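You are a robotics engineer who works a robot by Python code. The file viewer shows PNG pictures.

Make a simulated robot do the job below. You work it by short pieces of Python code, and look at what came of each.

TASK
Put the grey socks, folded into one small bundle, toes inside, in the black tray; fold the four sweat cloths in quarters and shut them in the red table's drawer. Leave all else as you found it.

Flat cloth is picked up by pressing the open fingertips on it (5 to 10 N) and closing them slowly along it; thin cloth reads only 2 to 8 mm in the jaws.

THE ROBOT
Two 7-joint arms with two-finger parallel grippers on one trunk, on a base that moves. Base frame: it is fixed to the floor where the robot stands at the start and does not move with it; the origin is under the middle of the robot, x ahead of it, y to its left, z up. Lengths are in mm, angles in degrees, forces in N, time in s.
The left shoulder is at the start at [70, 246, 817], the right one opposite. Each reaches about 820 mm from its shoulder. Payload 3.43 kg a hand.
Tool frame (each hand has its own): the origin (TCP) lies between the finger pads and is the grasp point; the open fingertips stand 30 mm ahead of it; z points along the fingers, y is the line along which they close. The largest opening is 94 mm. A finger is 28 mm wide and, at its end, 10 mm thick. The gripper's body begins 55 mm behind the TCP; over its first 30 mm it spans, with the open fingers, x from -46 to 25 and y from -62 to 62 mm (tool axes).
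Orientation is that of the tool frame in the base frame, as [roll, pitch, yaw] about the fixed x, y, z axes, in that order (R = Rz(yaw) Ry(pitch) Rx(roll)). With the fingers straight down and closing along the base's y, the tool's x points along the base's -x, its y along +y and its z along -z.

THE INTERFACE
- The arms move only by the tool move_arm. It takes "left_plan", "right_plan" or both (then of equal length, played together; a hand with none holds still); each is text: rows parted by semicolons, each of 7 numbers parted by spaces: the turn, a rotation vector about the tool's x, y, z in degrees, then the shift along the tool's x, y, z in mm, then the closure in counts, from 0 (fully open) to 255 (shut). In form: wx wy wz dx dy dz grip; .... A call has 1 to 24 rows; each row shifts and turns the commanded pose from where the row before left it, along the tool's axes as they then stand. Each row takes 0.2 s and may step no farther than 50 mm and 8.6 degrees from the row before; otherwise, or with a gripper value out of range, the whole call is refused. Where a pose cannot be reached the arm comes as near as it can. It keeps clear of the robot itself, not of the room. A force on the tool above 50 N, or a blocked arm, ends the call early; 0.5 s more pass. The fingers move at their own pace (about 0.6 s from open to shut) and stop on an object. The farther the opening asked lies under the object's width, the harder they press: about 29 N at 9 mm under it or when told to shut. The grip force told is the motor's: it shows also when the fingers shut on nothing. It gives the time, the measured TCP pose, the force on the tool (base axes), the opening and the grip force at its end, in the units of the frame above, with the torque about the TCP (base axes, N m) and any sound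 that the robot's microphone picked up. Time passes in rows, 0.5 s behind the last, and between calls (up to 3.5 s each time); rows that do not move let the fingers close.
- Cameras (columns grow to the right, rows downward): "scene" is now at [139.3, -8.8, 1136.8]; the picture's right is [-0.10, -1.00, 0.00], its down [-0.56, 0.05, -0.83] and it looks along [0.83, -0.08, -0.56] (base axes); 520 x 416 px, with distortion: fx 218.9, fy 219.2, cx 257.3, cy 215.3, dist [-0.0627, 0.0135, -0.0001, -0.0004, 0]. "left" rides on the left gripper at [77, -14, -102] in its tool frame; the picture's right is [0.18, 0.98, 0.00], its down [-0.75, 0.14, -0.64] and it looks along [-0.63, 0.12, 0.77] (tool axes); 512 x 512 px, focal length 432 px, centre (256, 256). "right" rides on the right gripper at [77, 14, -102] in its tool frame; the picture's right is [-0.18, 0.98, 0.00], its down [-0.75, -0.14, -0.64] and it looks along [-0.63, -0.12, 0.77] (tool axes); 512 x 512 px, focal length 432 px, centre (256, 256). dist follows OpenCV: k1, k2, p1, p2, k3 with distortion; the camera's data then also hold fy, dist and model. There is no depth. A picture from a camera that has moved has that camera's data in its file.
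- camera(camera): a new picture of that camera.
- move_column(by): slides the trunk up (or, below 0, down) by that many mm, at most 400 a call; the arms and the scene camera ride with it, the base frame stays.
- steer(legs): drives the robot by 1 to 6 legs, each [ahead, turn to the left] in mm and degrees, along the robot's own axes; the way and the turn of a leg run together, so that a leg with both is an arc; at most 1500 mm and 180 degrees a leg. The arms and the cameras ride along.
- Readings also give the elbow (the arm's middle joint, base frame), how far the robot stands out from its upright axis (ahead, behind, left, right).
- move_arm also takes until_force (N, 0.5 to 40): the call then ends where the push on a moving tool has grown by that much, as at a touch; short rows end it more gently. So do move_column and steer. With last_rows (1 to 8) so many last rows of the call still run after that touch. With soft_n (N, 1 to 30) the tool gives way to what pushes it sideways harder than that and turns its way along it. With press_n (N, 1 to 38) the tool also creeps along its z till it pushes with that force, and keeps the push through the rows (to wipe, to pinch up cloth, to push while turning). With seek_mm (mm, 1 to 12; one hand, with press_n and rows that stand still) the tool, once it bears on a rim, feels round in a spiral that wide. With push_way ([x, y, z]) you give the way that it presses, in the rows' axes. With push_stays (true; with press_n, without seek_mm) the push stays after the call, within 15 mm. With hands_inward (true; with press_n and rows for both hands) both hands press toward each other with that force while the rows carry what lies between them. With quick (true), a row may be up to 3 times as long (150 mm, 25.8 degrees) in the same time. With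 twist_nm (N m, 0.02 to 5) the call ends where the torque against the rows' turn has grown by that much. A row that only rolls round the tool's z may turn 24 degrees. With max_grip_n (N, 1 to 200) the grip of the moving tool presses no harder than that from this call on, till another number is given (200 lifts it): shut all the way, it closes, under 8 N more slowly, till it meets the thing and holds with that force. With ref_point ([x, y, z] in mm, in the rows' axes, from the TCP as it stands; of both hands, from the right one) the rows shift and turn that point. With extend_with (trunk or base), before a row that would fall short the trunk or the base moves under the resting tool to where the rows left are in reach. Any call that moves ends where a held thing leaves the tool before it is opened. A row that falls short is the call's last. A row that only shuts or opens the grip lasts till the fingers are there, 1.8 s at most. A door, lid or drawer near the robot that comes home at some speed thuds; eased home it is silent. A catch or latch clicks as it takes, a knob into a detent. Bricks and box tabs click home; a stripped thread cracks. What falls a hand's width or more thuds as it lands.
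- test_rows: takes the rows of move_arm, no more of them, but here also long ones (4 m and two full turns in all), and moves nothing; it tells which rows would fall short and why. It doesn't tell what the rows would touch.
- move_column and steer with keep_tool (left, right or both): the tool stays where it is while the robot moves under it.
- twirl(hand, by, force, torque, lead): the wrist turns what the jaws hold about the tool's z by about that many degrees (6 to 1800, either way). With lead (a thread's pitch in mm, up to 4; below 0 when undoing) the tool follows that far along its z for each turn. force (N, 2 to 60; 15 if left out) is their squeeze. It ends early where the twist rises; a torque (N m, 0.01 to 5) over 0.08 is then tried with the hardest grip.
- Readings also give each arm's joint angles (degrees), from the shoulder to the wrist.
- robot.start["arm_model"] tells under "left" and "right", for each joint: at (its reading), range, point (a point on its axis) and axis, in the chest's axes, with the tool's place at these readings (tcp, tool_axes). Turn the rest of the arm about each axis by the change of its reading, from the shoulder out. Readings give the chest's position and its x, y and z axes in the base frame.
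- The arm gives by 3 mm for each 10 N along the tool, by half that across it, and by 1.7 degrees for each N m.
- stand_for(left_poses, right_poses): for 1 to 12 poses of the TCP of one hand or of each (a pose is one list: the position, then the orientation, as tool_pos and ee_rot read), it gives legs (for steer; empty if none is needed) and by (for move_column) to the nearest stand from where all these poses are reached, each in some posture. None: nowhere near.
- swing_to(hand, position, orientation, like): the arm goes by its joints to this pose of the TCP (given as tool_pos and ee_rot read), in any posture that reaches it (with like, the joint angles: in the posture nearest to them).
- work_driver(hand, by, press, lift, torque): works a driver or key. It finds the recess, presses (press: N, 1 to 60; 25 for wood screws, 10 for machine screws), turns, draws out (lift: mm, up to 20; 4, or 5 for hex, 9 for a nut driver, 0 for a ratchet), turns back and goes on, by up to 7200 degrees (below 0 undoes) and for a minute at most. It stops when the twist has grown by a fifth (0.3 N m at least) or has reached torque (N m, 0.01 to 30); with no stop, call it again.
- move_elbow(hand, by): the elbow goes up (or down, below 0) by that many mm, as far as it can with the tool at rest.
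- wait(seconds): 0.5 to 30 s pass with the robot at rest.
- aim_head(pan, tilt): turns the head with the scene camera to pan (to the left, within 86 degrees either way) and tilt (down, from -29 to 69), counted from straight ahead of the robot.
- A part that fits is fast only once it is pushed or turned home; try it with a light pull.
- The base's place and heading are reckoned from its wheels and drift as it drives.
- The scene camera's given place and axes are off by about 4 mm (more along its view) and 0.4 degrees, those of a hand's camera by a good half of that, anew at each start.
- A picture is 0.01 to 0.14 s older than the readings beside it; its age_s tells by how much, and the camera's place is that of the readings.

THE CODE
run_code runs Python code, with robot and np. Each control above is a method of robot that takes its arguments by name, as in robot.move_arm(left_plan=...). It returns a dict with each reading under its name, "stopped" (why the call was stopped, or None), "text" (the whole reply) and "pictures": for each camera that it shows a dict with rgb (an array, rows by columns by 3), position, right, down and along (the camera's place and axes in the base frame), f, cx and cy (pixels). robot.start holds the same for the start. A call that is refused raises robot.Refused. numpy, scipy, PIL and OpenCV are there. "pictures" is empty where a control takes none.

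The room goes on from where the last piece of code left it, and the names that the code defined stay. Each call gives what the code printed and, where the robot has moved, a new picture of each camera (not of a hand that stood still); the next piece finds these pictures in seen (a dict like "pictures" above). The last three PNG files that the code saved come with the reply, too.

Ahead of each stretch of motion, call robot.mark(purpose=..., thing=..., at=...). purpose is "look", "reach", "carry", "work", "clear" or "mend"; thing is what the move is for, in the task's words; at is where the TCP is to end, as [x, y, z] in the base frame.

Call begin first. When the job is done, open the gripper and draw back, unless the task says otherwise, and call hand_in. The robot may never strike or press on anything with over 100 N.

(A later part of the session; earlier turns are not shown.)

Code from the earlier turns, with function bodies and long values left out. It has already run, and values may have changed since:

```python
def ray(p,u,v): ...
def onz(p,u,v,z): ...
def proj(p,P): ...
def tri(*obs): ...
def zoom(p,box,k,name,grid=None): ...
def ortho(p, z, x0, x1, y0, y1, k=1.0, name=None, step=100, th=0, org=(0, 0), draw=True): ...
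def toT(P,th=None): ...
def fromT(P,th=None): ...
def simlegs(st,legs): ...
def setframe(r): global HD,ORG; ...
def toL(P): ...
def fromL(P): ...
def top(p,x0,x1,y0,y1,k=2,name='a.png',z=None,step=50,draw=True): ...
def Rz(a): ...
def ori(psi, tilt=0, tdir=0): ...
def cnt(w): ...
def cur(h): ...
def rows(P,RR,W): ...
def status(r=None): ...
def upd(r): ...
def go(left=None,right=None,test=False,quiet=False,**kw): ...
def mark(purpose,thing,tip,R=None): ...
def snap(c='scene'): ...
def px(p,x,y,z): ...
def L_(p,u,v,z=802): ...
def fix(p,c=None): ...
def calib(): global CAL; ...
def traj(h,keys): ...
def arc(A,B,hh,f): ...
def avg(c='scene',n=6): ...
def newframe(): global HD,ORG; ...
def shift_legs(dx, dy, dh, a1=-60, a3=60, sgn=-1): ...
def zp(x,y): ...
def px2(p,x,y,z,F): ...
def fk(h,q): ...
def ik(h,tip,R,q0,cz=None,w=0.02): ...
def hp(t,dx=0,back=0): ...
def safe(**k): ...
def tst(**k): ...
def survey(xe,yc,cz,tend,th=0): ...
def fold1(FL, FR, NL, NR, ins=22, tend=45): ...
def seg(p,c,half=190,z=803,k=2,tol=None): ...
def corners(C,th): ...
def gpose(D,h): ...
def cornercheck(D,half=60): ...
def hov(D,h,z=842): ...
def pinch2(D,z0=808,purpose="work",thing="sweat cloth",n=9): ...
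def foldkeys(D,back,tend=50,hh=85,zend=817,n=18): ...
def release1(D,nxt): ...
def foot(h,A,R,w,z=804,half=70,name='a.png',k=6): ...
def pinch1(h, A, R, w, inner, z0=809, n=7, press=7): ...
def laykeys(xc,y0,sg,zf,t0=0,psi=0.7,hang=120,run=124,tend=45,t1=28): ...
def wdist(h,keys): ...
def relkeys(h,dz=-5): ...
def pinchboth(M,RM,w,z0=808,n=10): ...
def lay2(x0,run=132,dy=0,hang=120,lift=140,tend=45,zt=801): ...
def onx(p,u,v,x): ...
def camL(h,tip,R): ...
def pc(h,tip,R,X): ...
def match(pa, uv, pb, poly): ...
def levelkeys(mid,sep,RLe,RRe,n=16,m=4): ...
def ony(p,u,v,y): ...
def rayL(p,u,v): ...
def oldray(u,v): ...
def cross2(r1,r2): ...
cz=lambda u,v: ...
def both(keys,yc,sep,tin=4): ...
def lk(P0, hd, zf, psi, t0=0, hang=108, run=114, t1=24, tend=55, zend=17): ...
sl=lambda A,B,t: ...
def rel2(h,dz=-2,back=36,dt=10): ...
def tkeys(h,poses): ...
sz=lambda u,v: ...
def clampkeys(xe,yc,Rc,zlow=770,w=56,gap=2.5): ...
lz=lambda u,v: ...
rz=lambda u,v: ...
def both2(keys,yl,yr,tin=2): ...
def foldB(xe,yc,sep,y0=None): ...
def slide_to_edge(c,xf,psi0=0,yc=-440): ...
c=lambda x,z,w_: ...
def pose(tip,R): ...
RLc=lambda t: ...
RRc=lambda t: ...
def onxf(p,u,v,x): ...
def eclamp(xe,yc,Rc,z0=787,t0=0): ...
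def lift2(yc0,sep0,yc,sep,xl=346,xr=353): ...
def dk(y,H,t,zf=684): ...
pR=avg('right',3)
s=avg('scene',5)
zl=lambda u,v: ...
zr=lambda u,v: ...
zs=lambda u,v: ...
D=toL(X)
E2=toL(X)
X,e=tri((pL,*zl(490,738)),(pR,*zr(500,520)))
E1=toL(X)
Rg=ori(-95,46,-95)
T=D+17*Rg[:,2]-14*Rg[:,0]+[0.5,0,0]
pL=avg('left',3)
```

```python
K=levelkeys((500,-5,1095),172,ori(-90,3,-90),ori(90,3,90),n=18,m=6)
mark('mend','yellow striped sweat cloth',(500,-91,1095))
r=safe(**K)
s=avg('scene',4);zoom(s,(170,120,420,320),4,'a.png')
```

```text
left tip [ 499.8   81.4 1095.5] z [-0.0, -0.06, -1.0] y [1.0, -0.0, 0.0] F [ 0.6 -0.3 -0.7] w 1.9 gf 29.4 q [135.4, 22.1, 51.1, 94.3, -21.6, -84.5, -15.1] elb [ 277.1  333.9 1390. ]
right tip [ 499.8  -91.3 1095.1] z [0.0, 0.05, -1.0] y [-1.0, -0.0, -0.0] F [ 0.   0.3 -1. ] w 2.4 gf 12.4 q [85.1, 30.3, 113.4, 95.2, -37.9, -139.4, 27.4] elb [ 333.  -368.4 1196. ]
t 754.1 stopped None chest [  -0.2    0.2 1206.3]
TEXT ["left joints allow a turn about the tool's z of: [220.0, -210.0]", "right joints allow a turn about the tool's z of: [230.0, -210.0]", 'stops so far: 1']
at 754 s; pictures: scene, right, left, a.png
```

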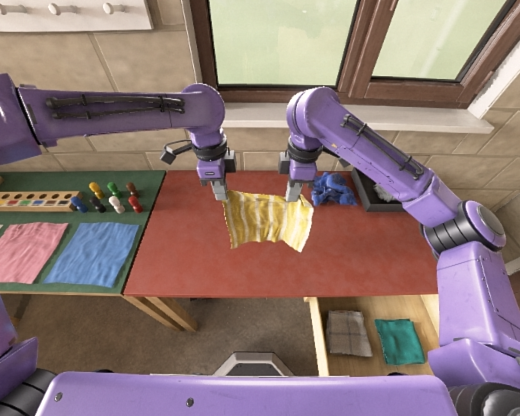

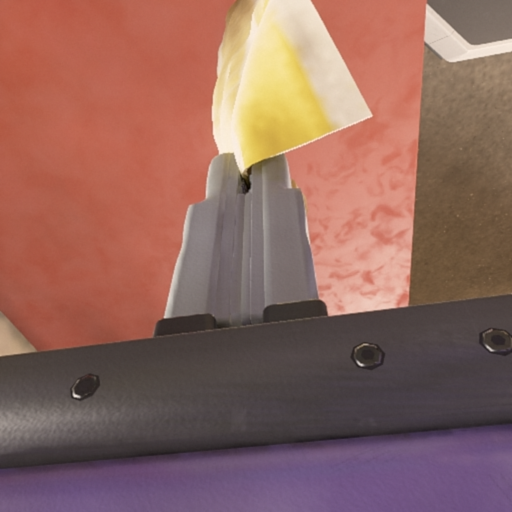

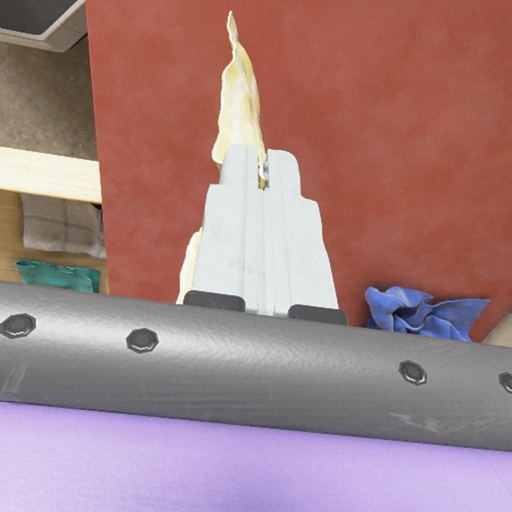

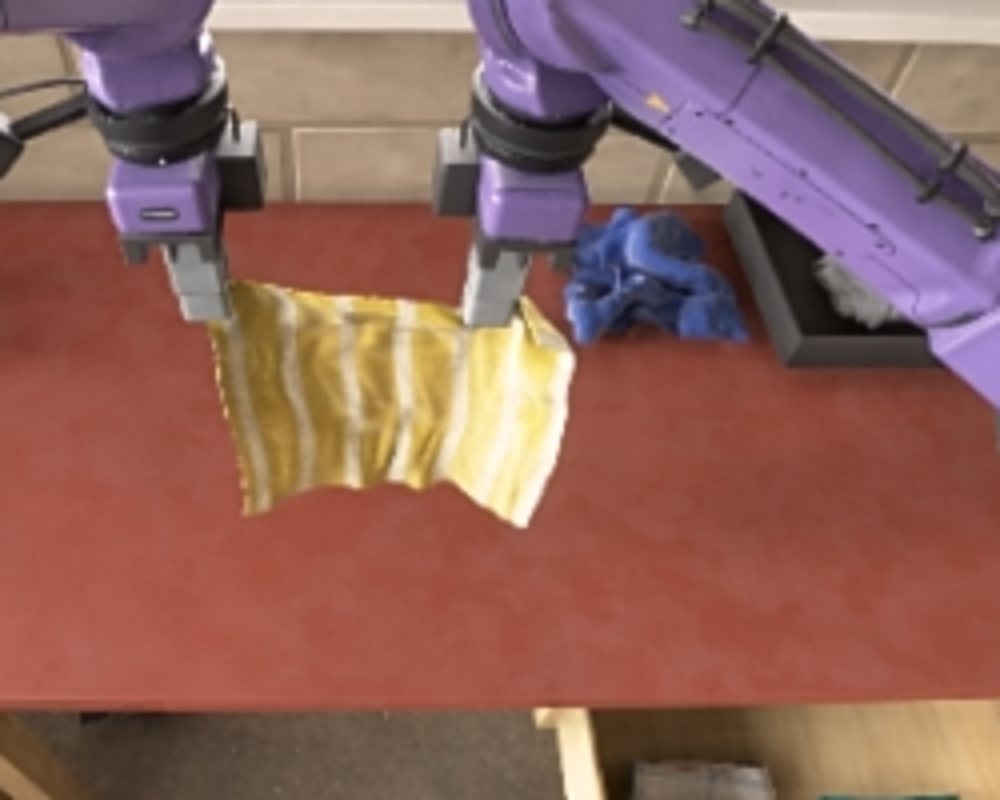

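```python
K=both([(4,575,280,0),(6,580,244,0),(10,515,212,8),(14,448,155,24),(18,388,82,45),(22,344,14,63)],9,174,tin=1)
print(wdist('left',K['left']).min(),wdist('right',K['right']).min())
mark('mend','yellow striped sweat cloth',K['right'][-1][1],K['right'][-1][2])
r=safe(**K)
s=avg('scene',6);top(s,280,680,-220,180,2.4,'c.png')
```

```text
275.0 285.0
left tip [344.4  97.1 814.7] z [0.89, -0.02, -0.45] y [0.45, -0.0, 0.89] F [ 1.1 -4.2 -1.7] w 1.9 gf 29.5 q [88.6, -11.3, 23.6, 126.9, -111.2, -133.6, 127.1] elb [ 350.4  178.1 1171. ]
right tip [343.8 -77.  816.2] z [0.89, 0.02, -0.45] y [-0.45, 0.0, -0.89] F [ 2.5 -1.1  2.3] w 2.4 gf 12.9 q [50.4, 31.9, 57.2, 125.3, -163.7, -127.1, 69.8] elb [ 258.5 -377.9 1028. ]
t 759.3 stopped None chest [  -0.2    0.2 1205.4]
TEXT ["left joints allow a turn about the tool's z of: [300.0, -100.0]", "right joints allow a turn about the tool's z of: [100.0, -300.0]", 'stops so far: 1']
at 759 s; pictures: scene, right, left, c.png
```

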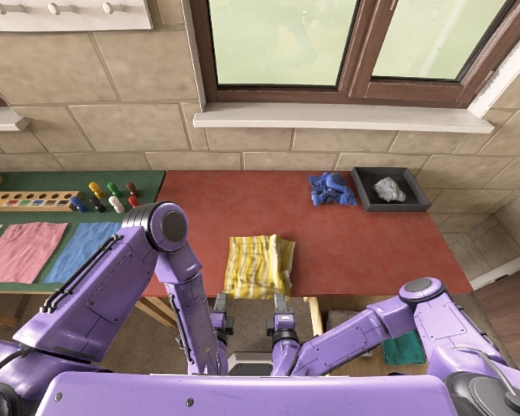

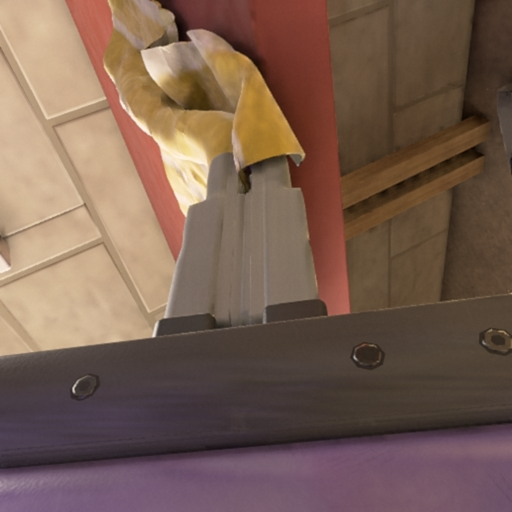

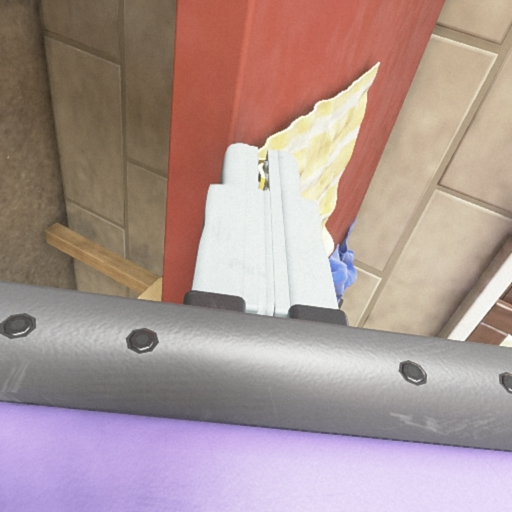

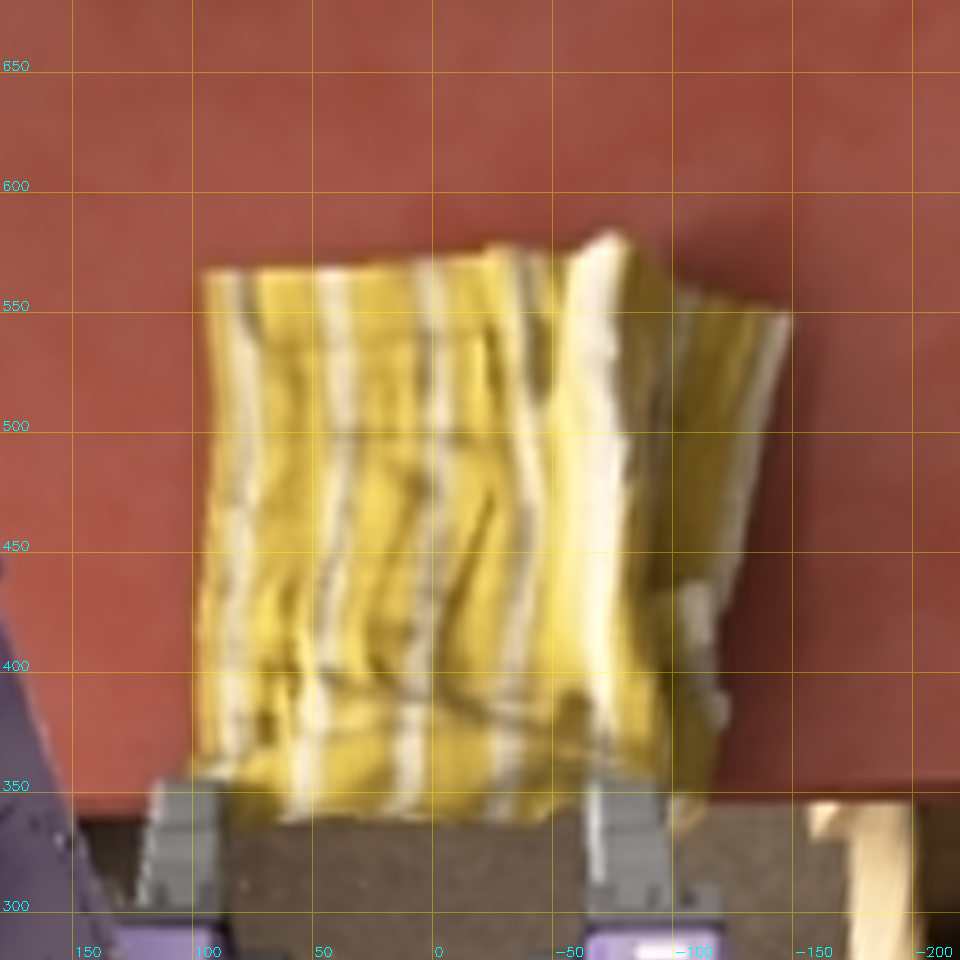

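```python
pR=avg('right',5);zoom(pR,(90,0,350,240),4,'b.png');zoom(s,(255,225,315,315),11,'a.png');pL=avg('left',4);zoom(pL,(200,40,400,260),4,'c.png')
for uv in [(233,130),(241,168),(270,158),(303,155),(298,163),(256,68),(190,33)]:
    print(uv,[onxf(pR,*uv,x) for x in (328,340,355)])
```

```text
(233, 130) [array([ 328. , -106.6,  825.3]), array([ 340. , -101. ,  821.2]), array([355., -94., 816.])]
(241, 168) [array([328. , -94.8, 825.7]), array([340. , -87.9, 821.6]), array([355. , -79.3, 816.4])]
(270, 158) [array([328., -94., 816.]), array([340. , -87. , 810.8]), array([355. , -78.3, 804.4])]
(303, 155) [array([328. , -90.3, 804.9]), array([340. , -83. , 798.5]), array([355. , -73.7, 790.5])]
(298, 163) [array([328. , -88.4, 807. ]), array([340. , -80.8, 800.8]), array([355. , -71.3, 793.1])]
(256, 68) [array([ 328. , -120. ,  815.2]), array([ 340. , -115.9,  809.9]), array([ 355. , -110.9,  803.3])]
(190, 33) [array([ 328. , -132.7,  830. ]), array([ 340. , -130.1,  826.4]), array([ 355. , -126.8,  821.9])]
at 759 s; pictures: b.png, a.png, c.png
```

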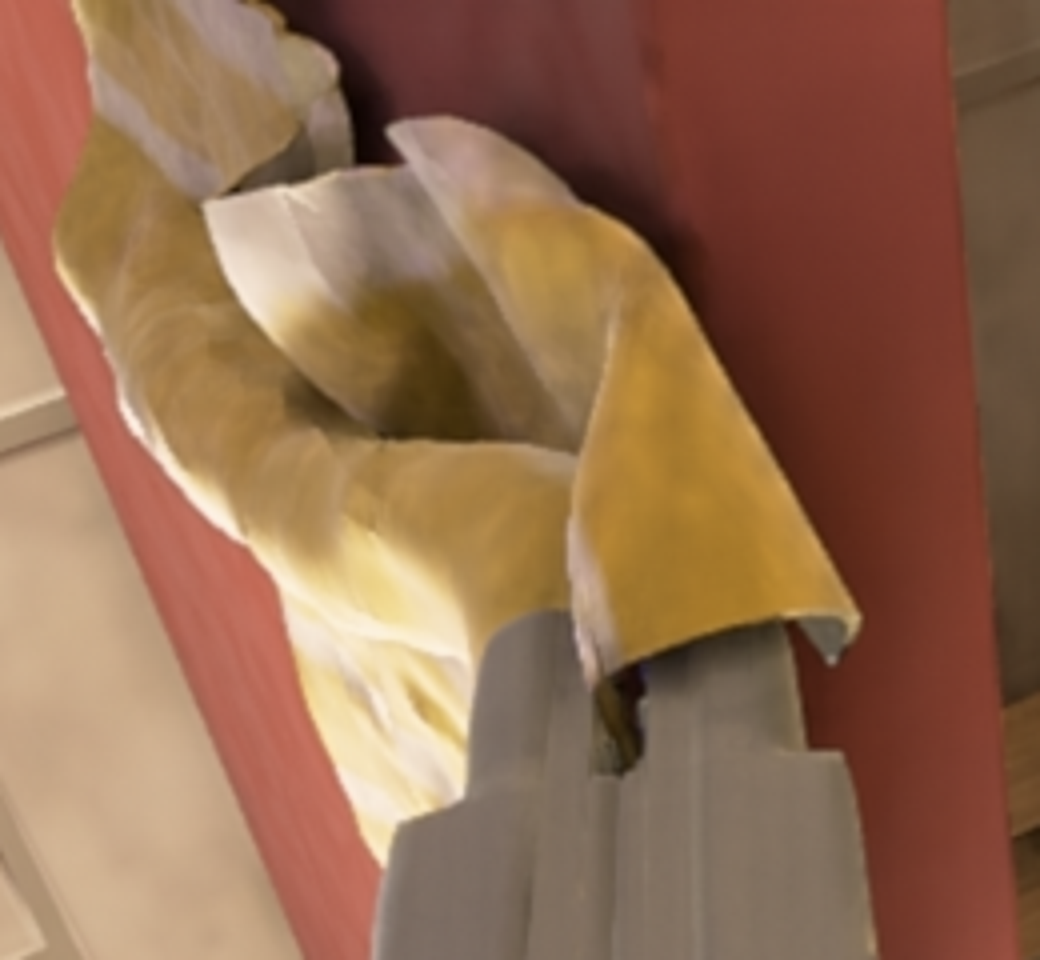

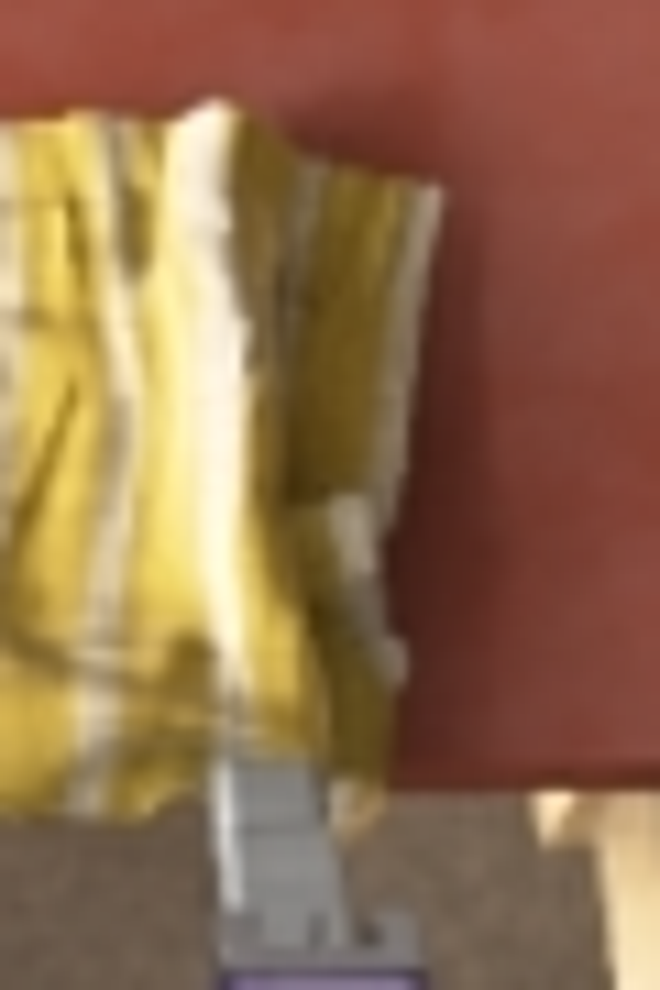

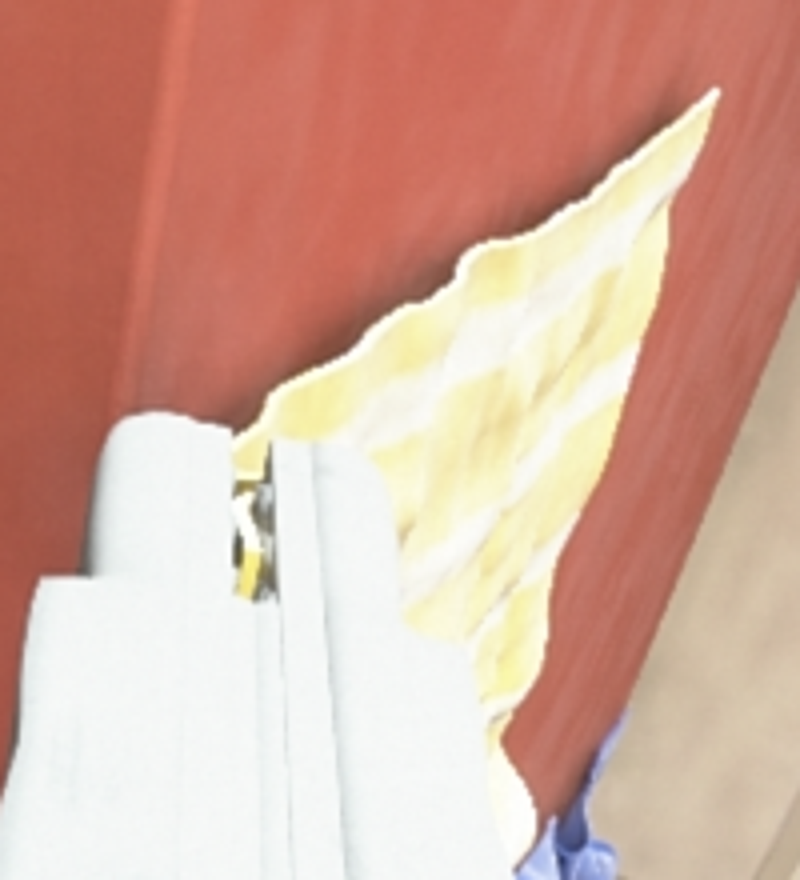

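```python
p,R=cur('right');u=R[:,1]*np.sign(R[2,1]);z=R[:,2]
a=p+6*u+[0,0,4];b=a+8*z+[0,-6,6]
mark('mend','yellow striped sweat cloth',b+[0,-44,0],R)
r=safe(right=[(2,a,R,14),(4,b,R,14),(12,b+[0,-42,0],R,14)])
pR=avg('right',4);zoom(pR,(90,0,350,240),4,'b.png');s=avg('scene',6);top(s,280,680,-220,180,2.4,'c.png')
```

```text
left tip [344.4  97.1 814.6] z [0.89, -0.02, -0.45] y [0.45, -0.01, 0.89] F [ 0.9 -3.8 -1.8] w 1.9 gf 28.4 q [88.4, -11.3, 23.6, 126.6, -111.2, -133.6, 127.1] elb [ 350.4  178.1 1171. ]
right tip [ 353.8 -124.8  827.7] z [0.89, 0.02, -0.45] y [-0.45, 0.0, -0.89] F [ 1.3 -1.1  2.2] w 14.3 gf 0.0 q [71.9, 29.3, 37.9, 131.2, -150.7, -130.5, 88.8] elb [ 311.2 -371.7 1103. ]
t 762.2 stopped None chest [  -0.2    0.1 1206.1]
TEXT ["right joints allow a turn about the tool's z of: [90.0, -300.0]", 'stops so far: 1']
at 762 s; pictures: scene, right, b.png, c.png
```

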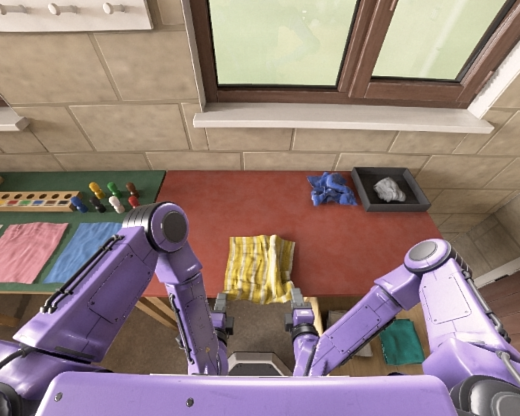

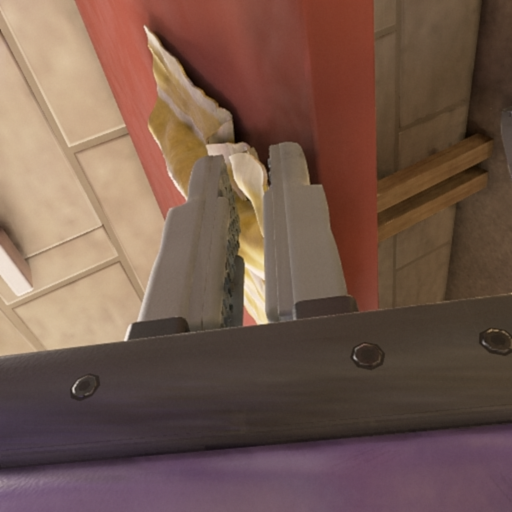

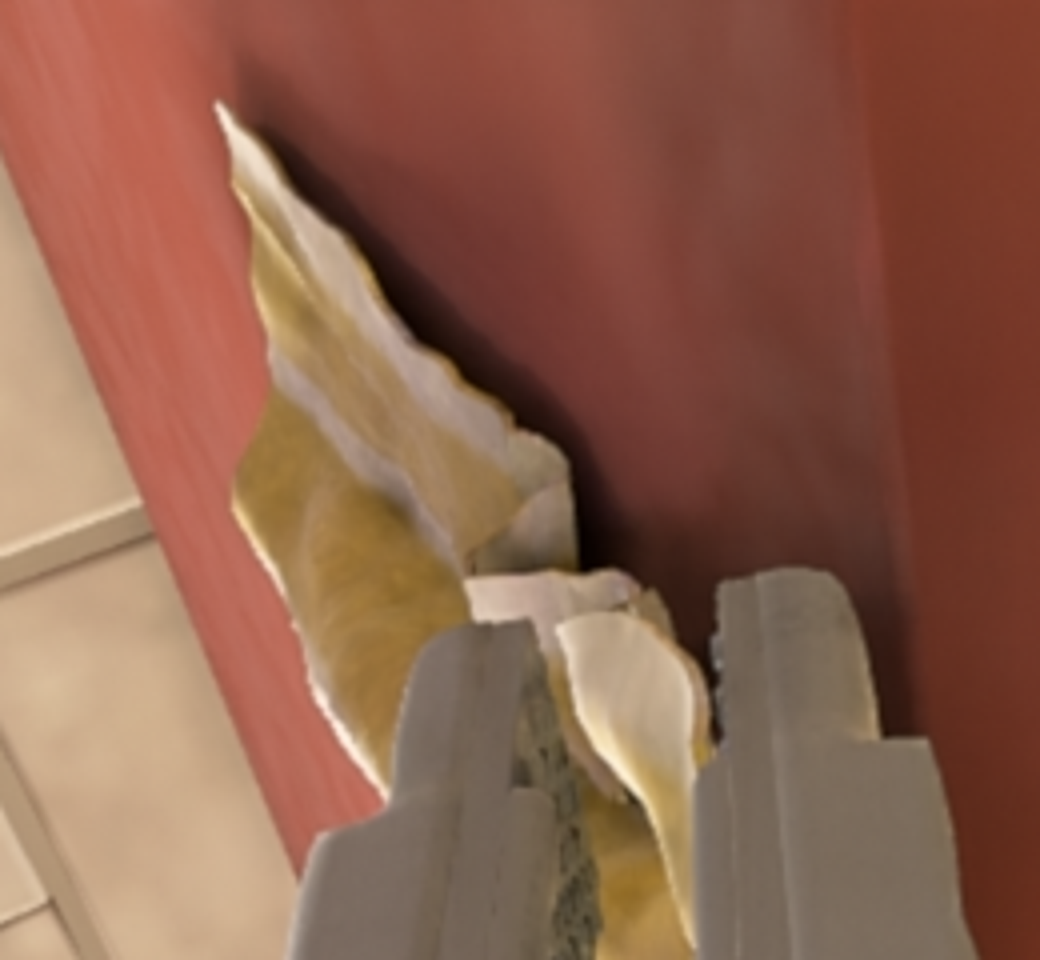

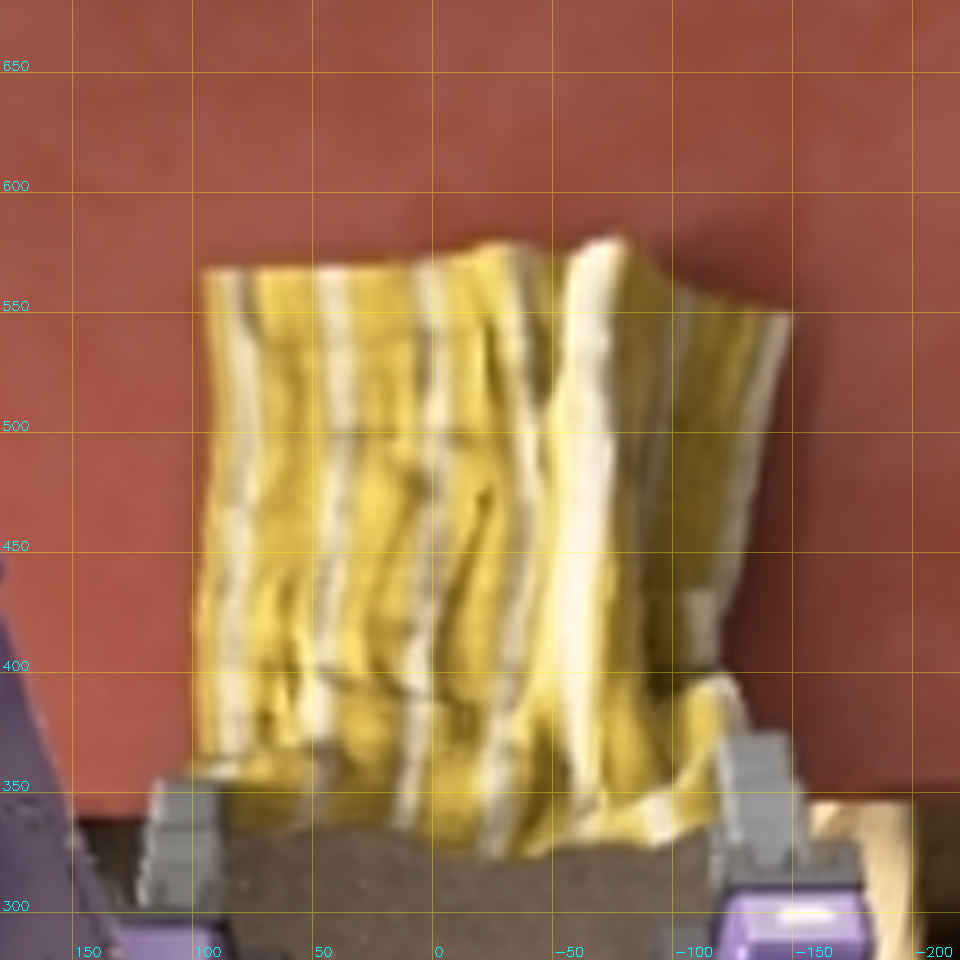

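```python
s=avg('scene',10);zoom(s,(268,268,312,312),20,'a.png');pR=avg('right',6);zoom(pR,(190,110,300,260),7,'b.png')
for uv in [(229.5,157),(248,153),(263,170),(264,235),(207,145),(251,147)]:
    print(uv,[onxf(pR,*uv,x) for x in (345,360,375,390,410)])
```

```text
(229.5, 157) [array([ 345. , -143.6,  837.3]), array([ 360. , -135.6,  832.6]), array([ 375. , -127.6,  827.8]), array([ 390. , -119.7,  823. ]), array([ 410. , -109. ,  816.6])]
(248, 153) [array([ 345. , -142.4,  831.2]), array([ 360. , -134.3,  825.7]), array([ 375. , -126.1,  820.1]), array([ 390. , -118. ,  814.5]), array([ 410. , -107.2,  807. ])]
(263, 170) [array([ 345. , -134.8,  827.5]), array([ 360. , -125.6,  821.4]), array([ 375. , -116.5,  815.3]), array([ 390. , -107.3,  809.3]), array([410. , -95.2, 801.1])]
(264, 235) [array([ 345. , -110.2,  832.2]), array([360. , -97.9, 826.7]), array([375. , -85.5, 821.2]), array([390. , -73.1, 815.7]), array([410. , -56.7, 808.4])]
(207, 145) [array([ 345. , -149.9,  843.1]), array([ 360. , -142.8,  839. ]), array([ 375. , -135.6,  835. ]), array([ 390. , -128.5,  830.9]), array([ 410. , -119. ,  825.5])]
(251, 147) [array([ 345. , -143.9,  829.9]), array([ 360. , -135.9,  824.1]), array([ 375. , -128. ,  818.3]), array([ 390. , -120.1,  812.5]), array([ 410. , -109.5,  804.8])]
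at 762 s; pictures: a.png, b.png
```

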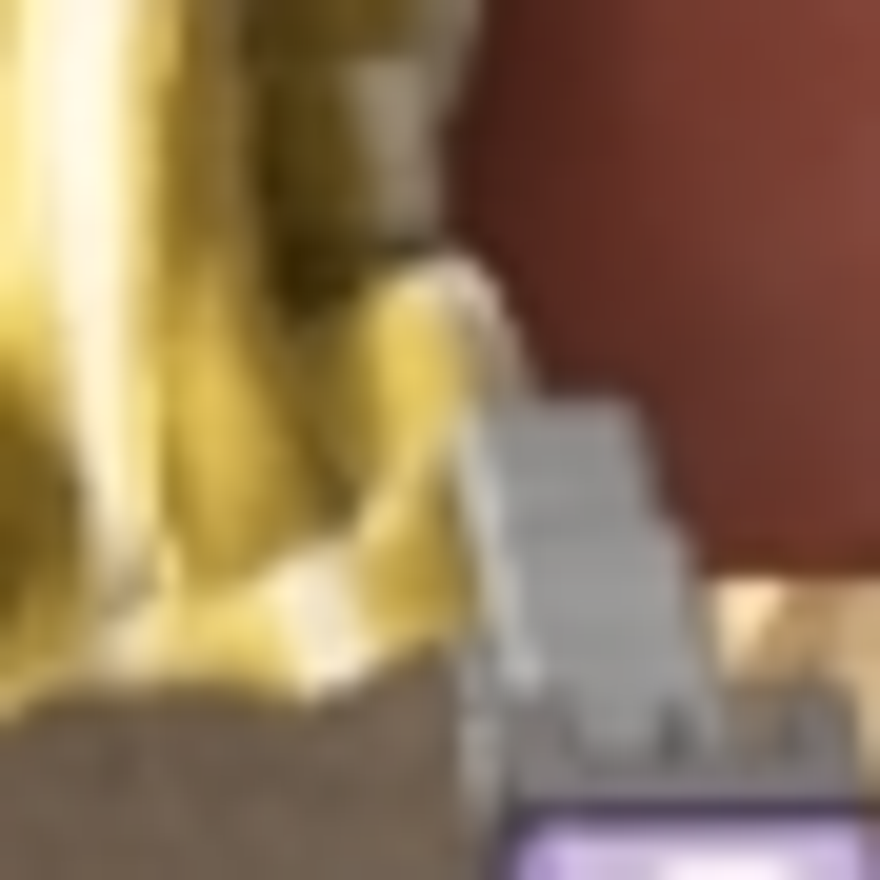

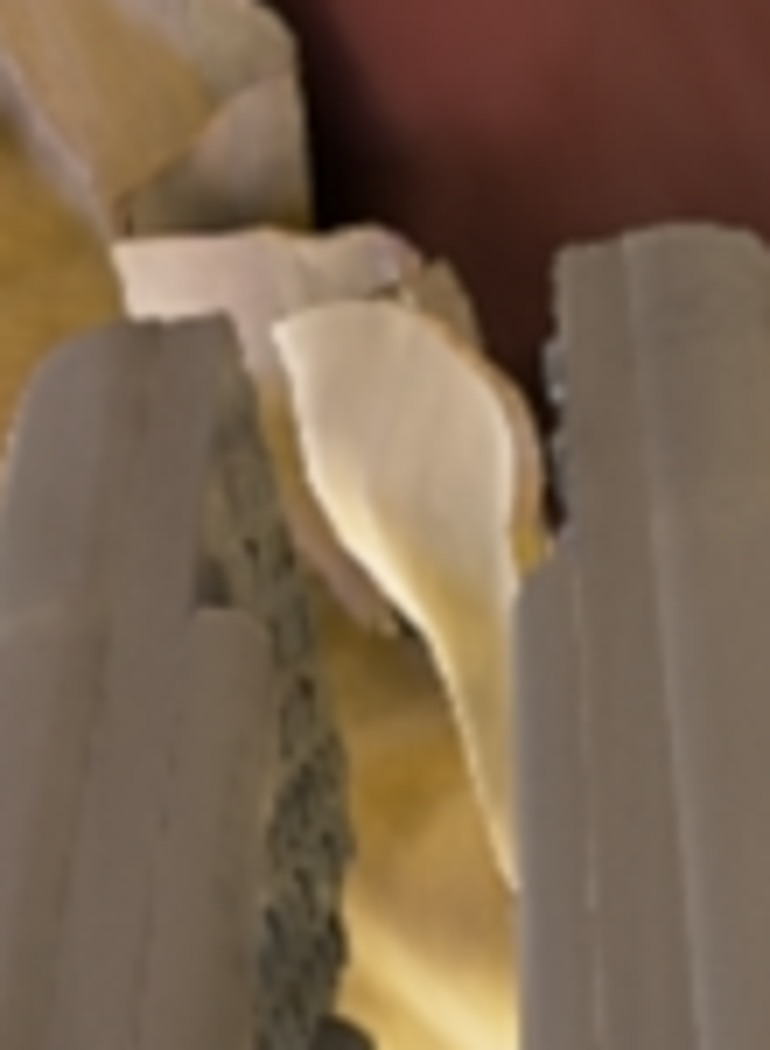

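```python
mark('mend','yellow striped sweat cloth',(318,-118,818),RRc(63))
r=safe(right=[(5,(318,-120,822),RRc(63),32)])
s=avg('scene',10);zoom(s,(268,268,312,312),20,'a.png');pR=avg('right',6);zoom(pR,(130,40,330,260),4.5,'b.png');top(s,300,480,-180,0,5,'c.png')
```

```text
left tip [344.4  97.1 814.5] z [0.89, -0.01, -0.45] y [0.45, -0.01, 0.89] F [ 1.  -3.7 -2. ] w 1.9 gf 29.2 q [88.4, -11.3, 23.5, 126.6, -111.2, -133.6, 127.1] elb [ 350.4  178.1 1171. ]
right tip [ 317.8 -120.8  822.3] z [0.89, 0.01, -0.46] y [-0.46, -0.01, -0.89] F [ 2.1 -1.4  1.8] w 32.1 gf 0.1 q [63.8, 28.9, 39.7, 131.4, -148.1, -141.0, 92.5] elb [ 295.6 -369.6 1070. ]
t 763.8 stopped None chest [  -0.2    0.1 1206.2]
TEXT ["right joints allow a turn about the tool's z of: [90.0, -310.0]", 'stops so far: 1']
at 764 s; pictures: scene, right, a.png, b.png, c.png
```

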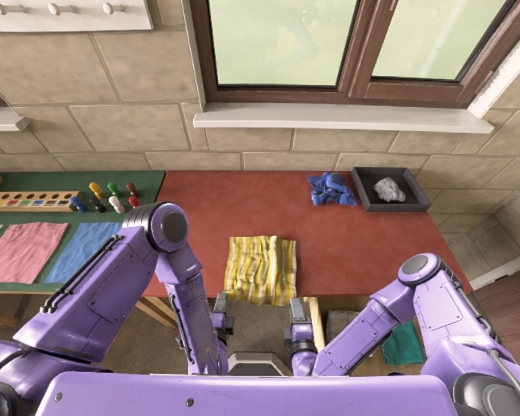

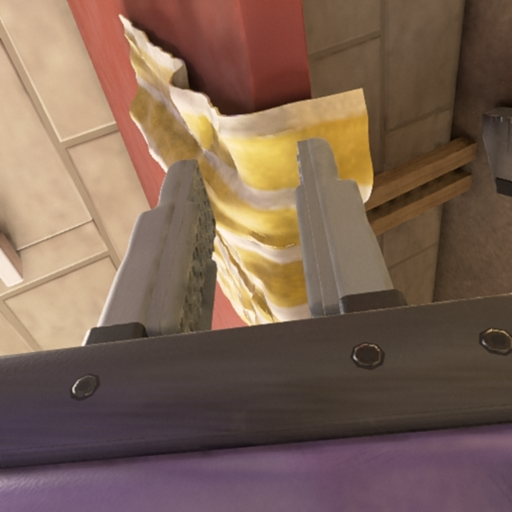

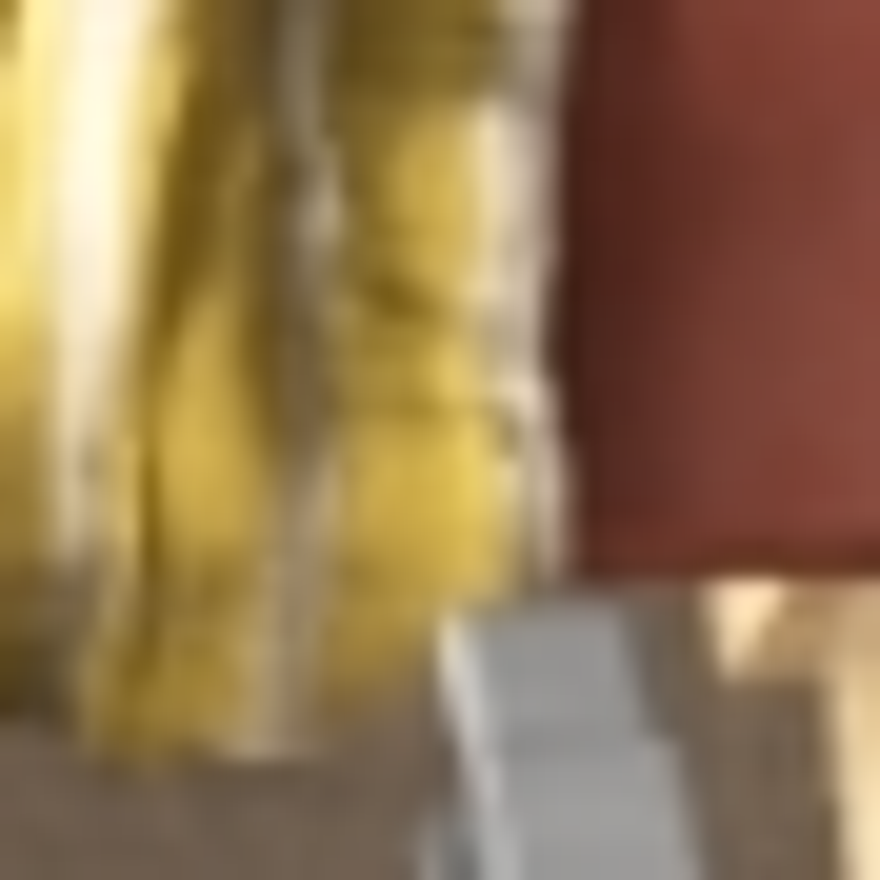

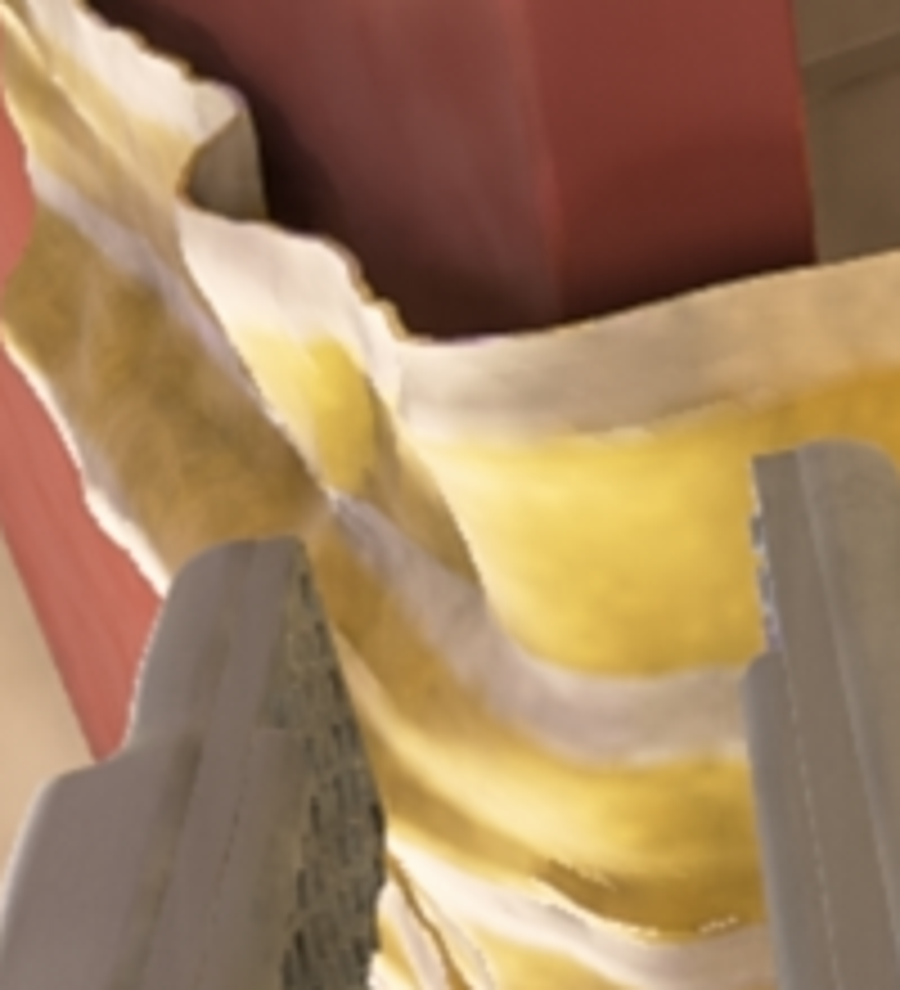

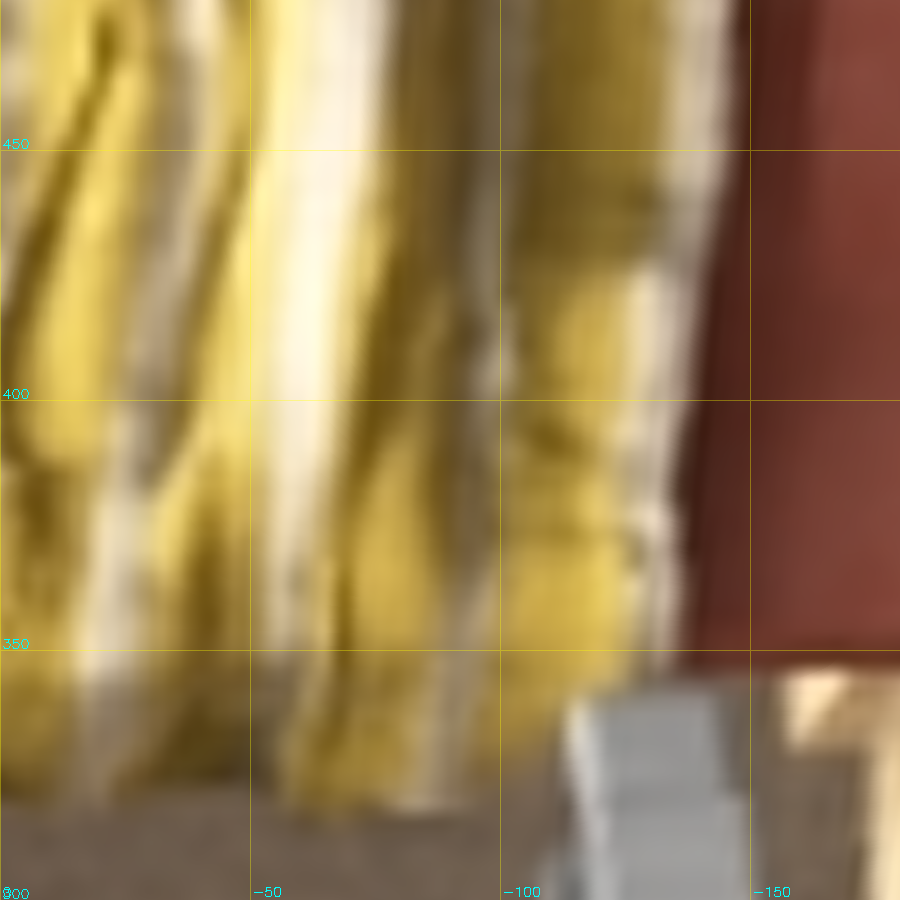

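```python
for uv in [(222,115),(253,112),(290,103),(330,95),(363,88)]:
    print(uv,ony(pR,*uv,-135),ony(pR,*uv,-130))
for uv in [(372,195),(300,205)]: print(uv,onxf(pR,*uv,335),onxf(pR,*uv,345))
```

```text
(222, 115) [ 352.4 -135.   816.9] [ 364.8 -130.   812.7]
(253, 112) [ 344.6 -135.   807.1] [ 356.3 -130.   802.2]
(290, 103) [ 340.1 -135.   793.2] [ 351.5 -130.   787.2]
(330, 95) [ 333.8 -135.   779.1] [ 344.8 -130.   772. ]
(363, 88) [ 329.1 -135.   767.4] [ 339.6 -130.   759.4]
(372, 195) [335.  -80.1 759. ] [345.  -71.6 751.1]
(300, 205) [335.  -92.4 797.5] [345.  -84.8 792.4]
at 764 s; pictures: none, as the robot has not moved
```

```python
Rp=RRc(48)
mark('mend','yellow striped sweat cloth',(411,-126,810),Rp)
r=safe(quiet=True,right=[(3,(338,-118,846),RRc(57),12),(6,(380,-114,828),Rp,0),(8,(386,-113,814),Rp,0)])
p,R=cur('right');pw=[float(v) for v in R.T@np.array([0,0,-1.])]
r=safe(press_n=4,push_way=pw,right=[(4,p,None,0),(10,p+[26,-13,0],None,0)])
s=avg('scene',8);top(s,300,480,-180,0,5,'c.png')
```

```text
left tip [344.4  97.1 814.5] z [0.89, -0.01, -0.45] y [0.45, -0.01, 0.89] F [ 1.3 -3.9 -1.7] w 1.9 gf 28.7 q [88.4, -11.3, 23.5, 126.6, -111.2, -133.6, 127.1] elb [ 350.4  178.1 1171. ]
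right tip [ 412.  -125.8  811.4] z [0.75, 0.01, -0.66] y [-0.66, -0.01, -0.75] F [ 0.5 -1.1  1.8] w 0.0 gf 22.9 q [89.1, 27.8, 37.6, 128.3, -144.2, -96.6, 72.7] elb [ 333.4 -365.3 1179. ]
t 768.7 stopped None chest [  -0.2    0.1 1206.2]
TEXT ["right joints allow a turn about the tool's z of: [140.0, -140.0]", 'stops so far: 1']
at 769 s; pictures: scene, right, c.png
```

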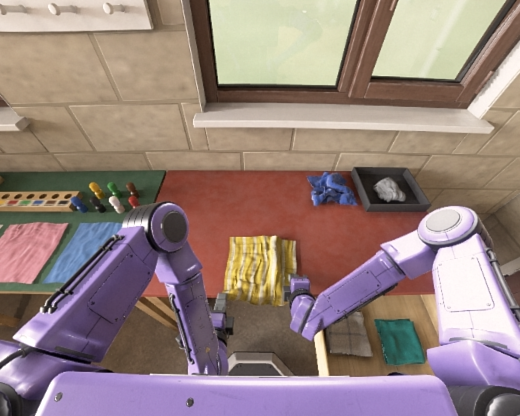

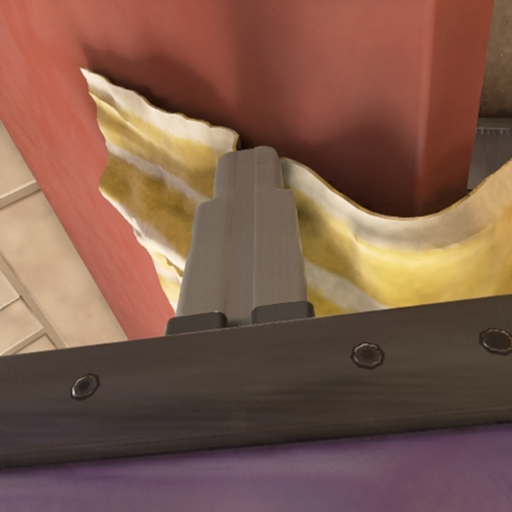

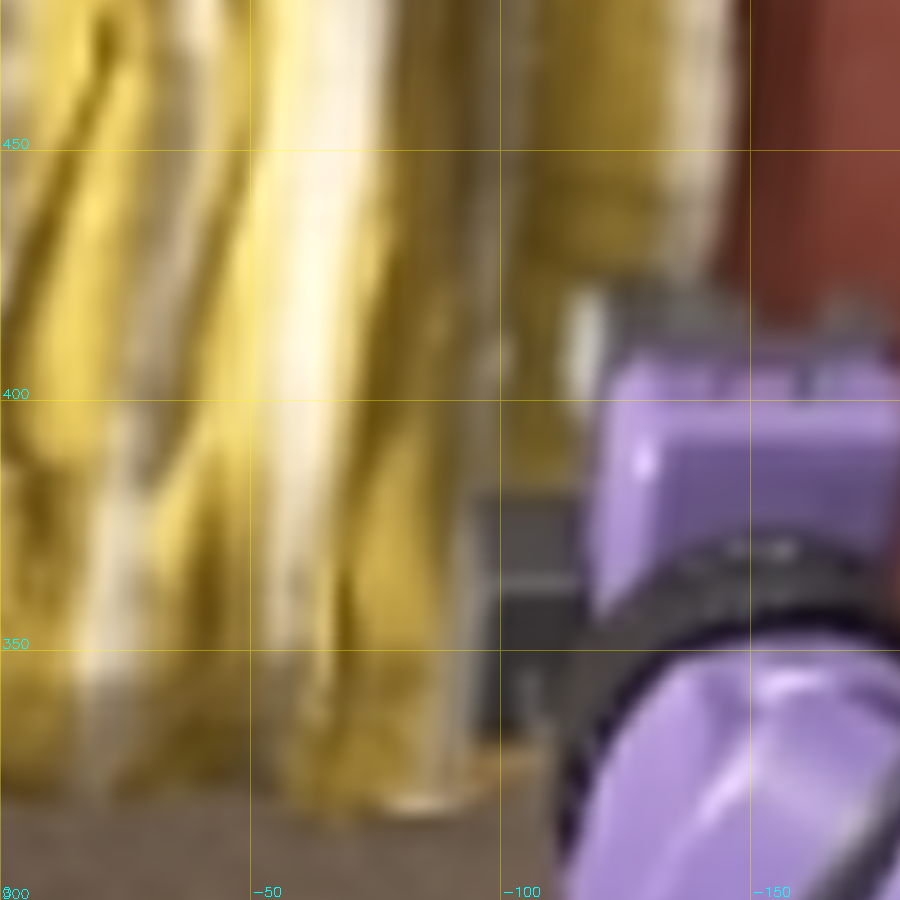

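```python
p,R=cur('right');Rp=ori(90.7,0,0)
mark('mend','yellow striped sweat cloth',(420,-126,802),Rp)
r=safe(quiet=True,right=[(2,p+[-2,2,16],RRc(42),6),(8,(394,-113,818),Rp,22),(10,(394,-113,807),Rp,22)])
p,R=cur('right')
r=safe(press_n=5,right=[(4,p,None,22),(10,p+[26,-13,0],None,22)])
s=avg('scene',8);top(s,300,480,-180,0,5,'c.png')
```

```text
left tip [343.9  97.3 814.7] z [0.89, -0.01, -0.45] y [0.45, -0.0, 0.89] F [ 0.9 -3.8 -1.9] w 1.9 gf 29.3 q [88.6, -11.3, 23.6, 126.8, -111.1, -133.6, 127.1] elb [ 350.4  178.1 1171. ]
right tip [ 419.2 -125.3  802.6] z [-0.0, -0.0, -1.0] y [-1.0, -0.01, 0.0] F [-1.9  0.9  5.8] w 21.9 gf 0.0 q [102.4, 28.1, 44.5, 108.7, -76.0, -57.6, 1.2] elb [ 333.2 -364.3 1241. ]
t 773.7 stopped None chest [  -1.1    0.4 1205.2]
TEXT ["right joints allow a turn about the tool's z of: [250.0, -170.0]", 'stops so far: 1']
at 774 s; pictures: scene, right, c.png
```

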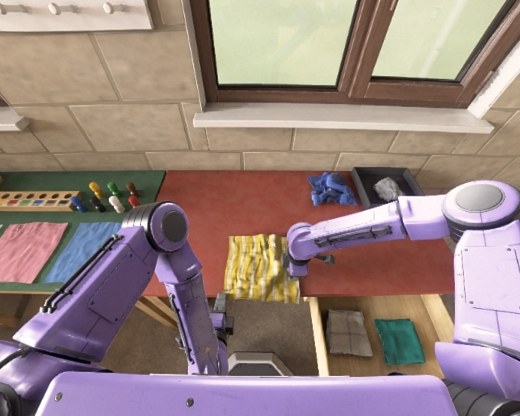

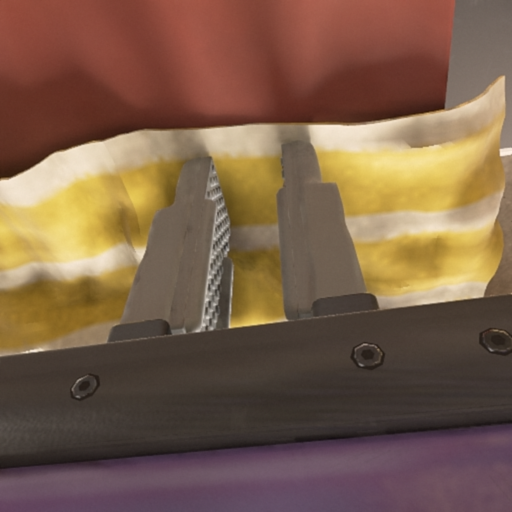

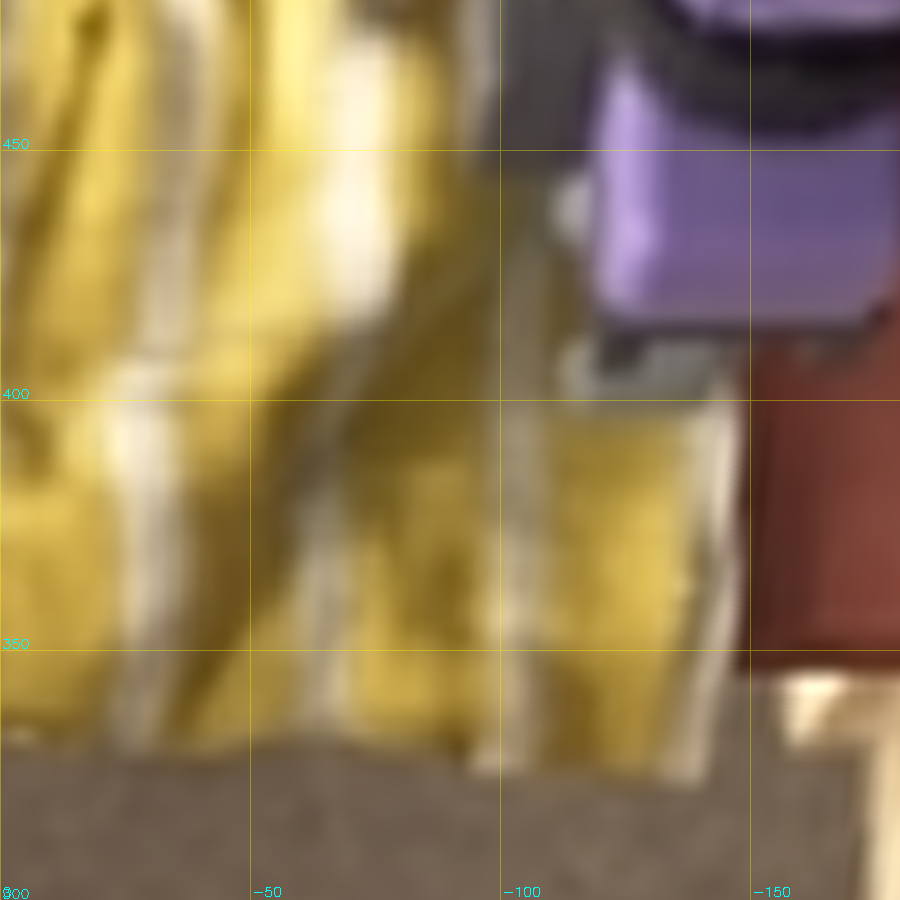

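```python
pR=avg('right',4)
w=proj(s,fromL([323,-140.5,800])[None])[0];X,e=tri((pR,504,76),(s,*w));print(toL(X).round(1),e)
w=proj(s,fromL([325,-100,800])[None])[0];print(match(s,w,pR,[(504,150),(500,200),(502,250)]))
```

```text
[ 329.5 -142.2  782.2] [2.3, 2.3]
(array([ 328. , -101.4,  789.8]), 0.1, array([501.2, 184.5]))
at 774 s; pictures: none, as the robot has not moved
```

```python
p,R=cur('right')
r=safe(press_n=5,quiet=True,right=[(3,p+[11,-2,0],None,22)])
p,R=cur('right');yR=-132
mark('mend','yellow striped sweat cloth',(351,yR,800),RRc(68))
KR=[(3,p+[-6,0,36],RRc(4),24),(9,(368,yR,846),RRc(42),26),(13,(324,yR,826),RRc(64),32),(16,(318,yR,802),RRc(68),36)]
r=safe(right=KR)
s=avg('scene',8);top(s,300,480,-180,0,5,'c.png');pR=avg('right',4)
```

```text
left tip [344.3  97.1 814.6] z [0.89, -0.01, -0.45] y [0.45, -0.01, 0.89] F [ 0.7 -4.1 -1.8] w 1.9 gf 28.8 q [88.3, -11.4, 23.5, 126.5, -111.2, -133.5, 127.1] elb [ 350.4  178.1 1172.1]
right tip [ 318.5 -132.7  800.5] z [0.93, 0.01, -0.37] y [-0.37, -0.0, -0.93] F [ 2.1 -1.3  2.8] w 35.1 gf 0.1 q [62.5, 25.0, 34.0, 124.4, -147.6, -146.4, 103.2] elb [ 297.4 -353.  1061. ]
t 778.4 stopped None chest [  -0.4    0.  1207. ]
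TEXT ["right joints allow a turn about the tool's z of: [80.0, -320.0]", 'stops so far: 1']
at 778 s; pictures: scene, right, c.png
```

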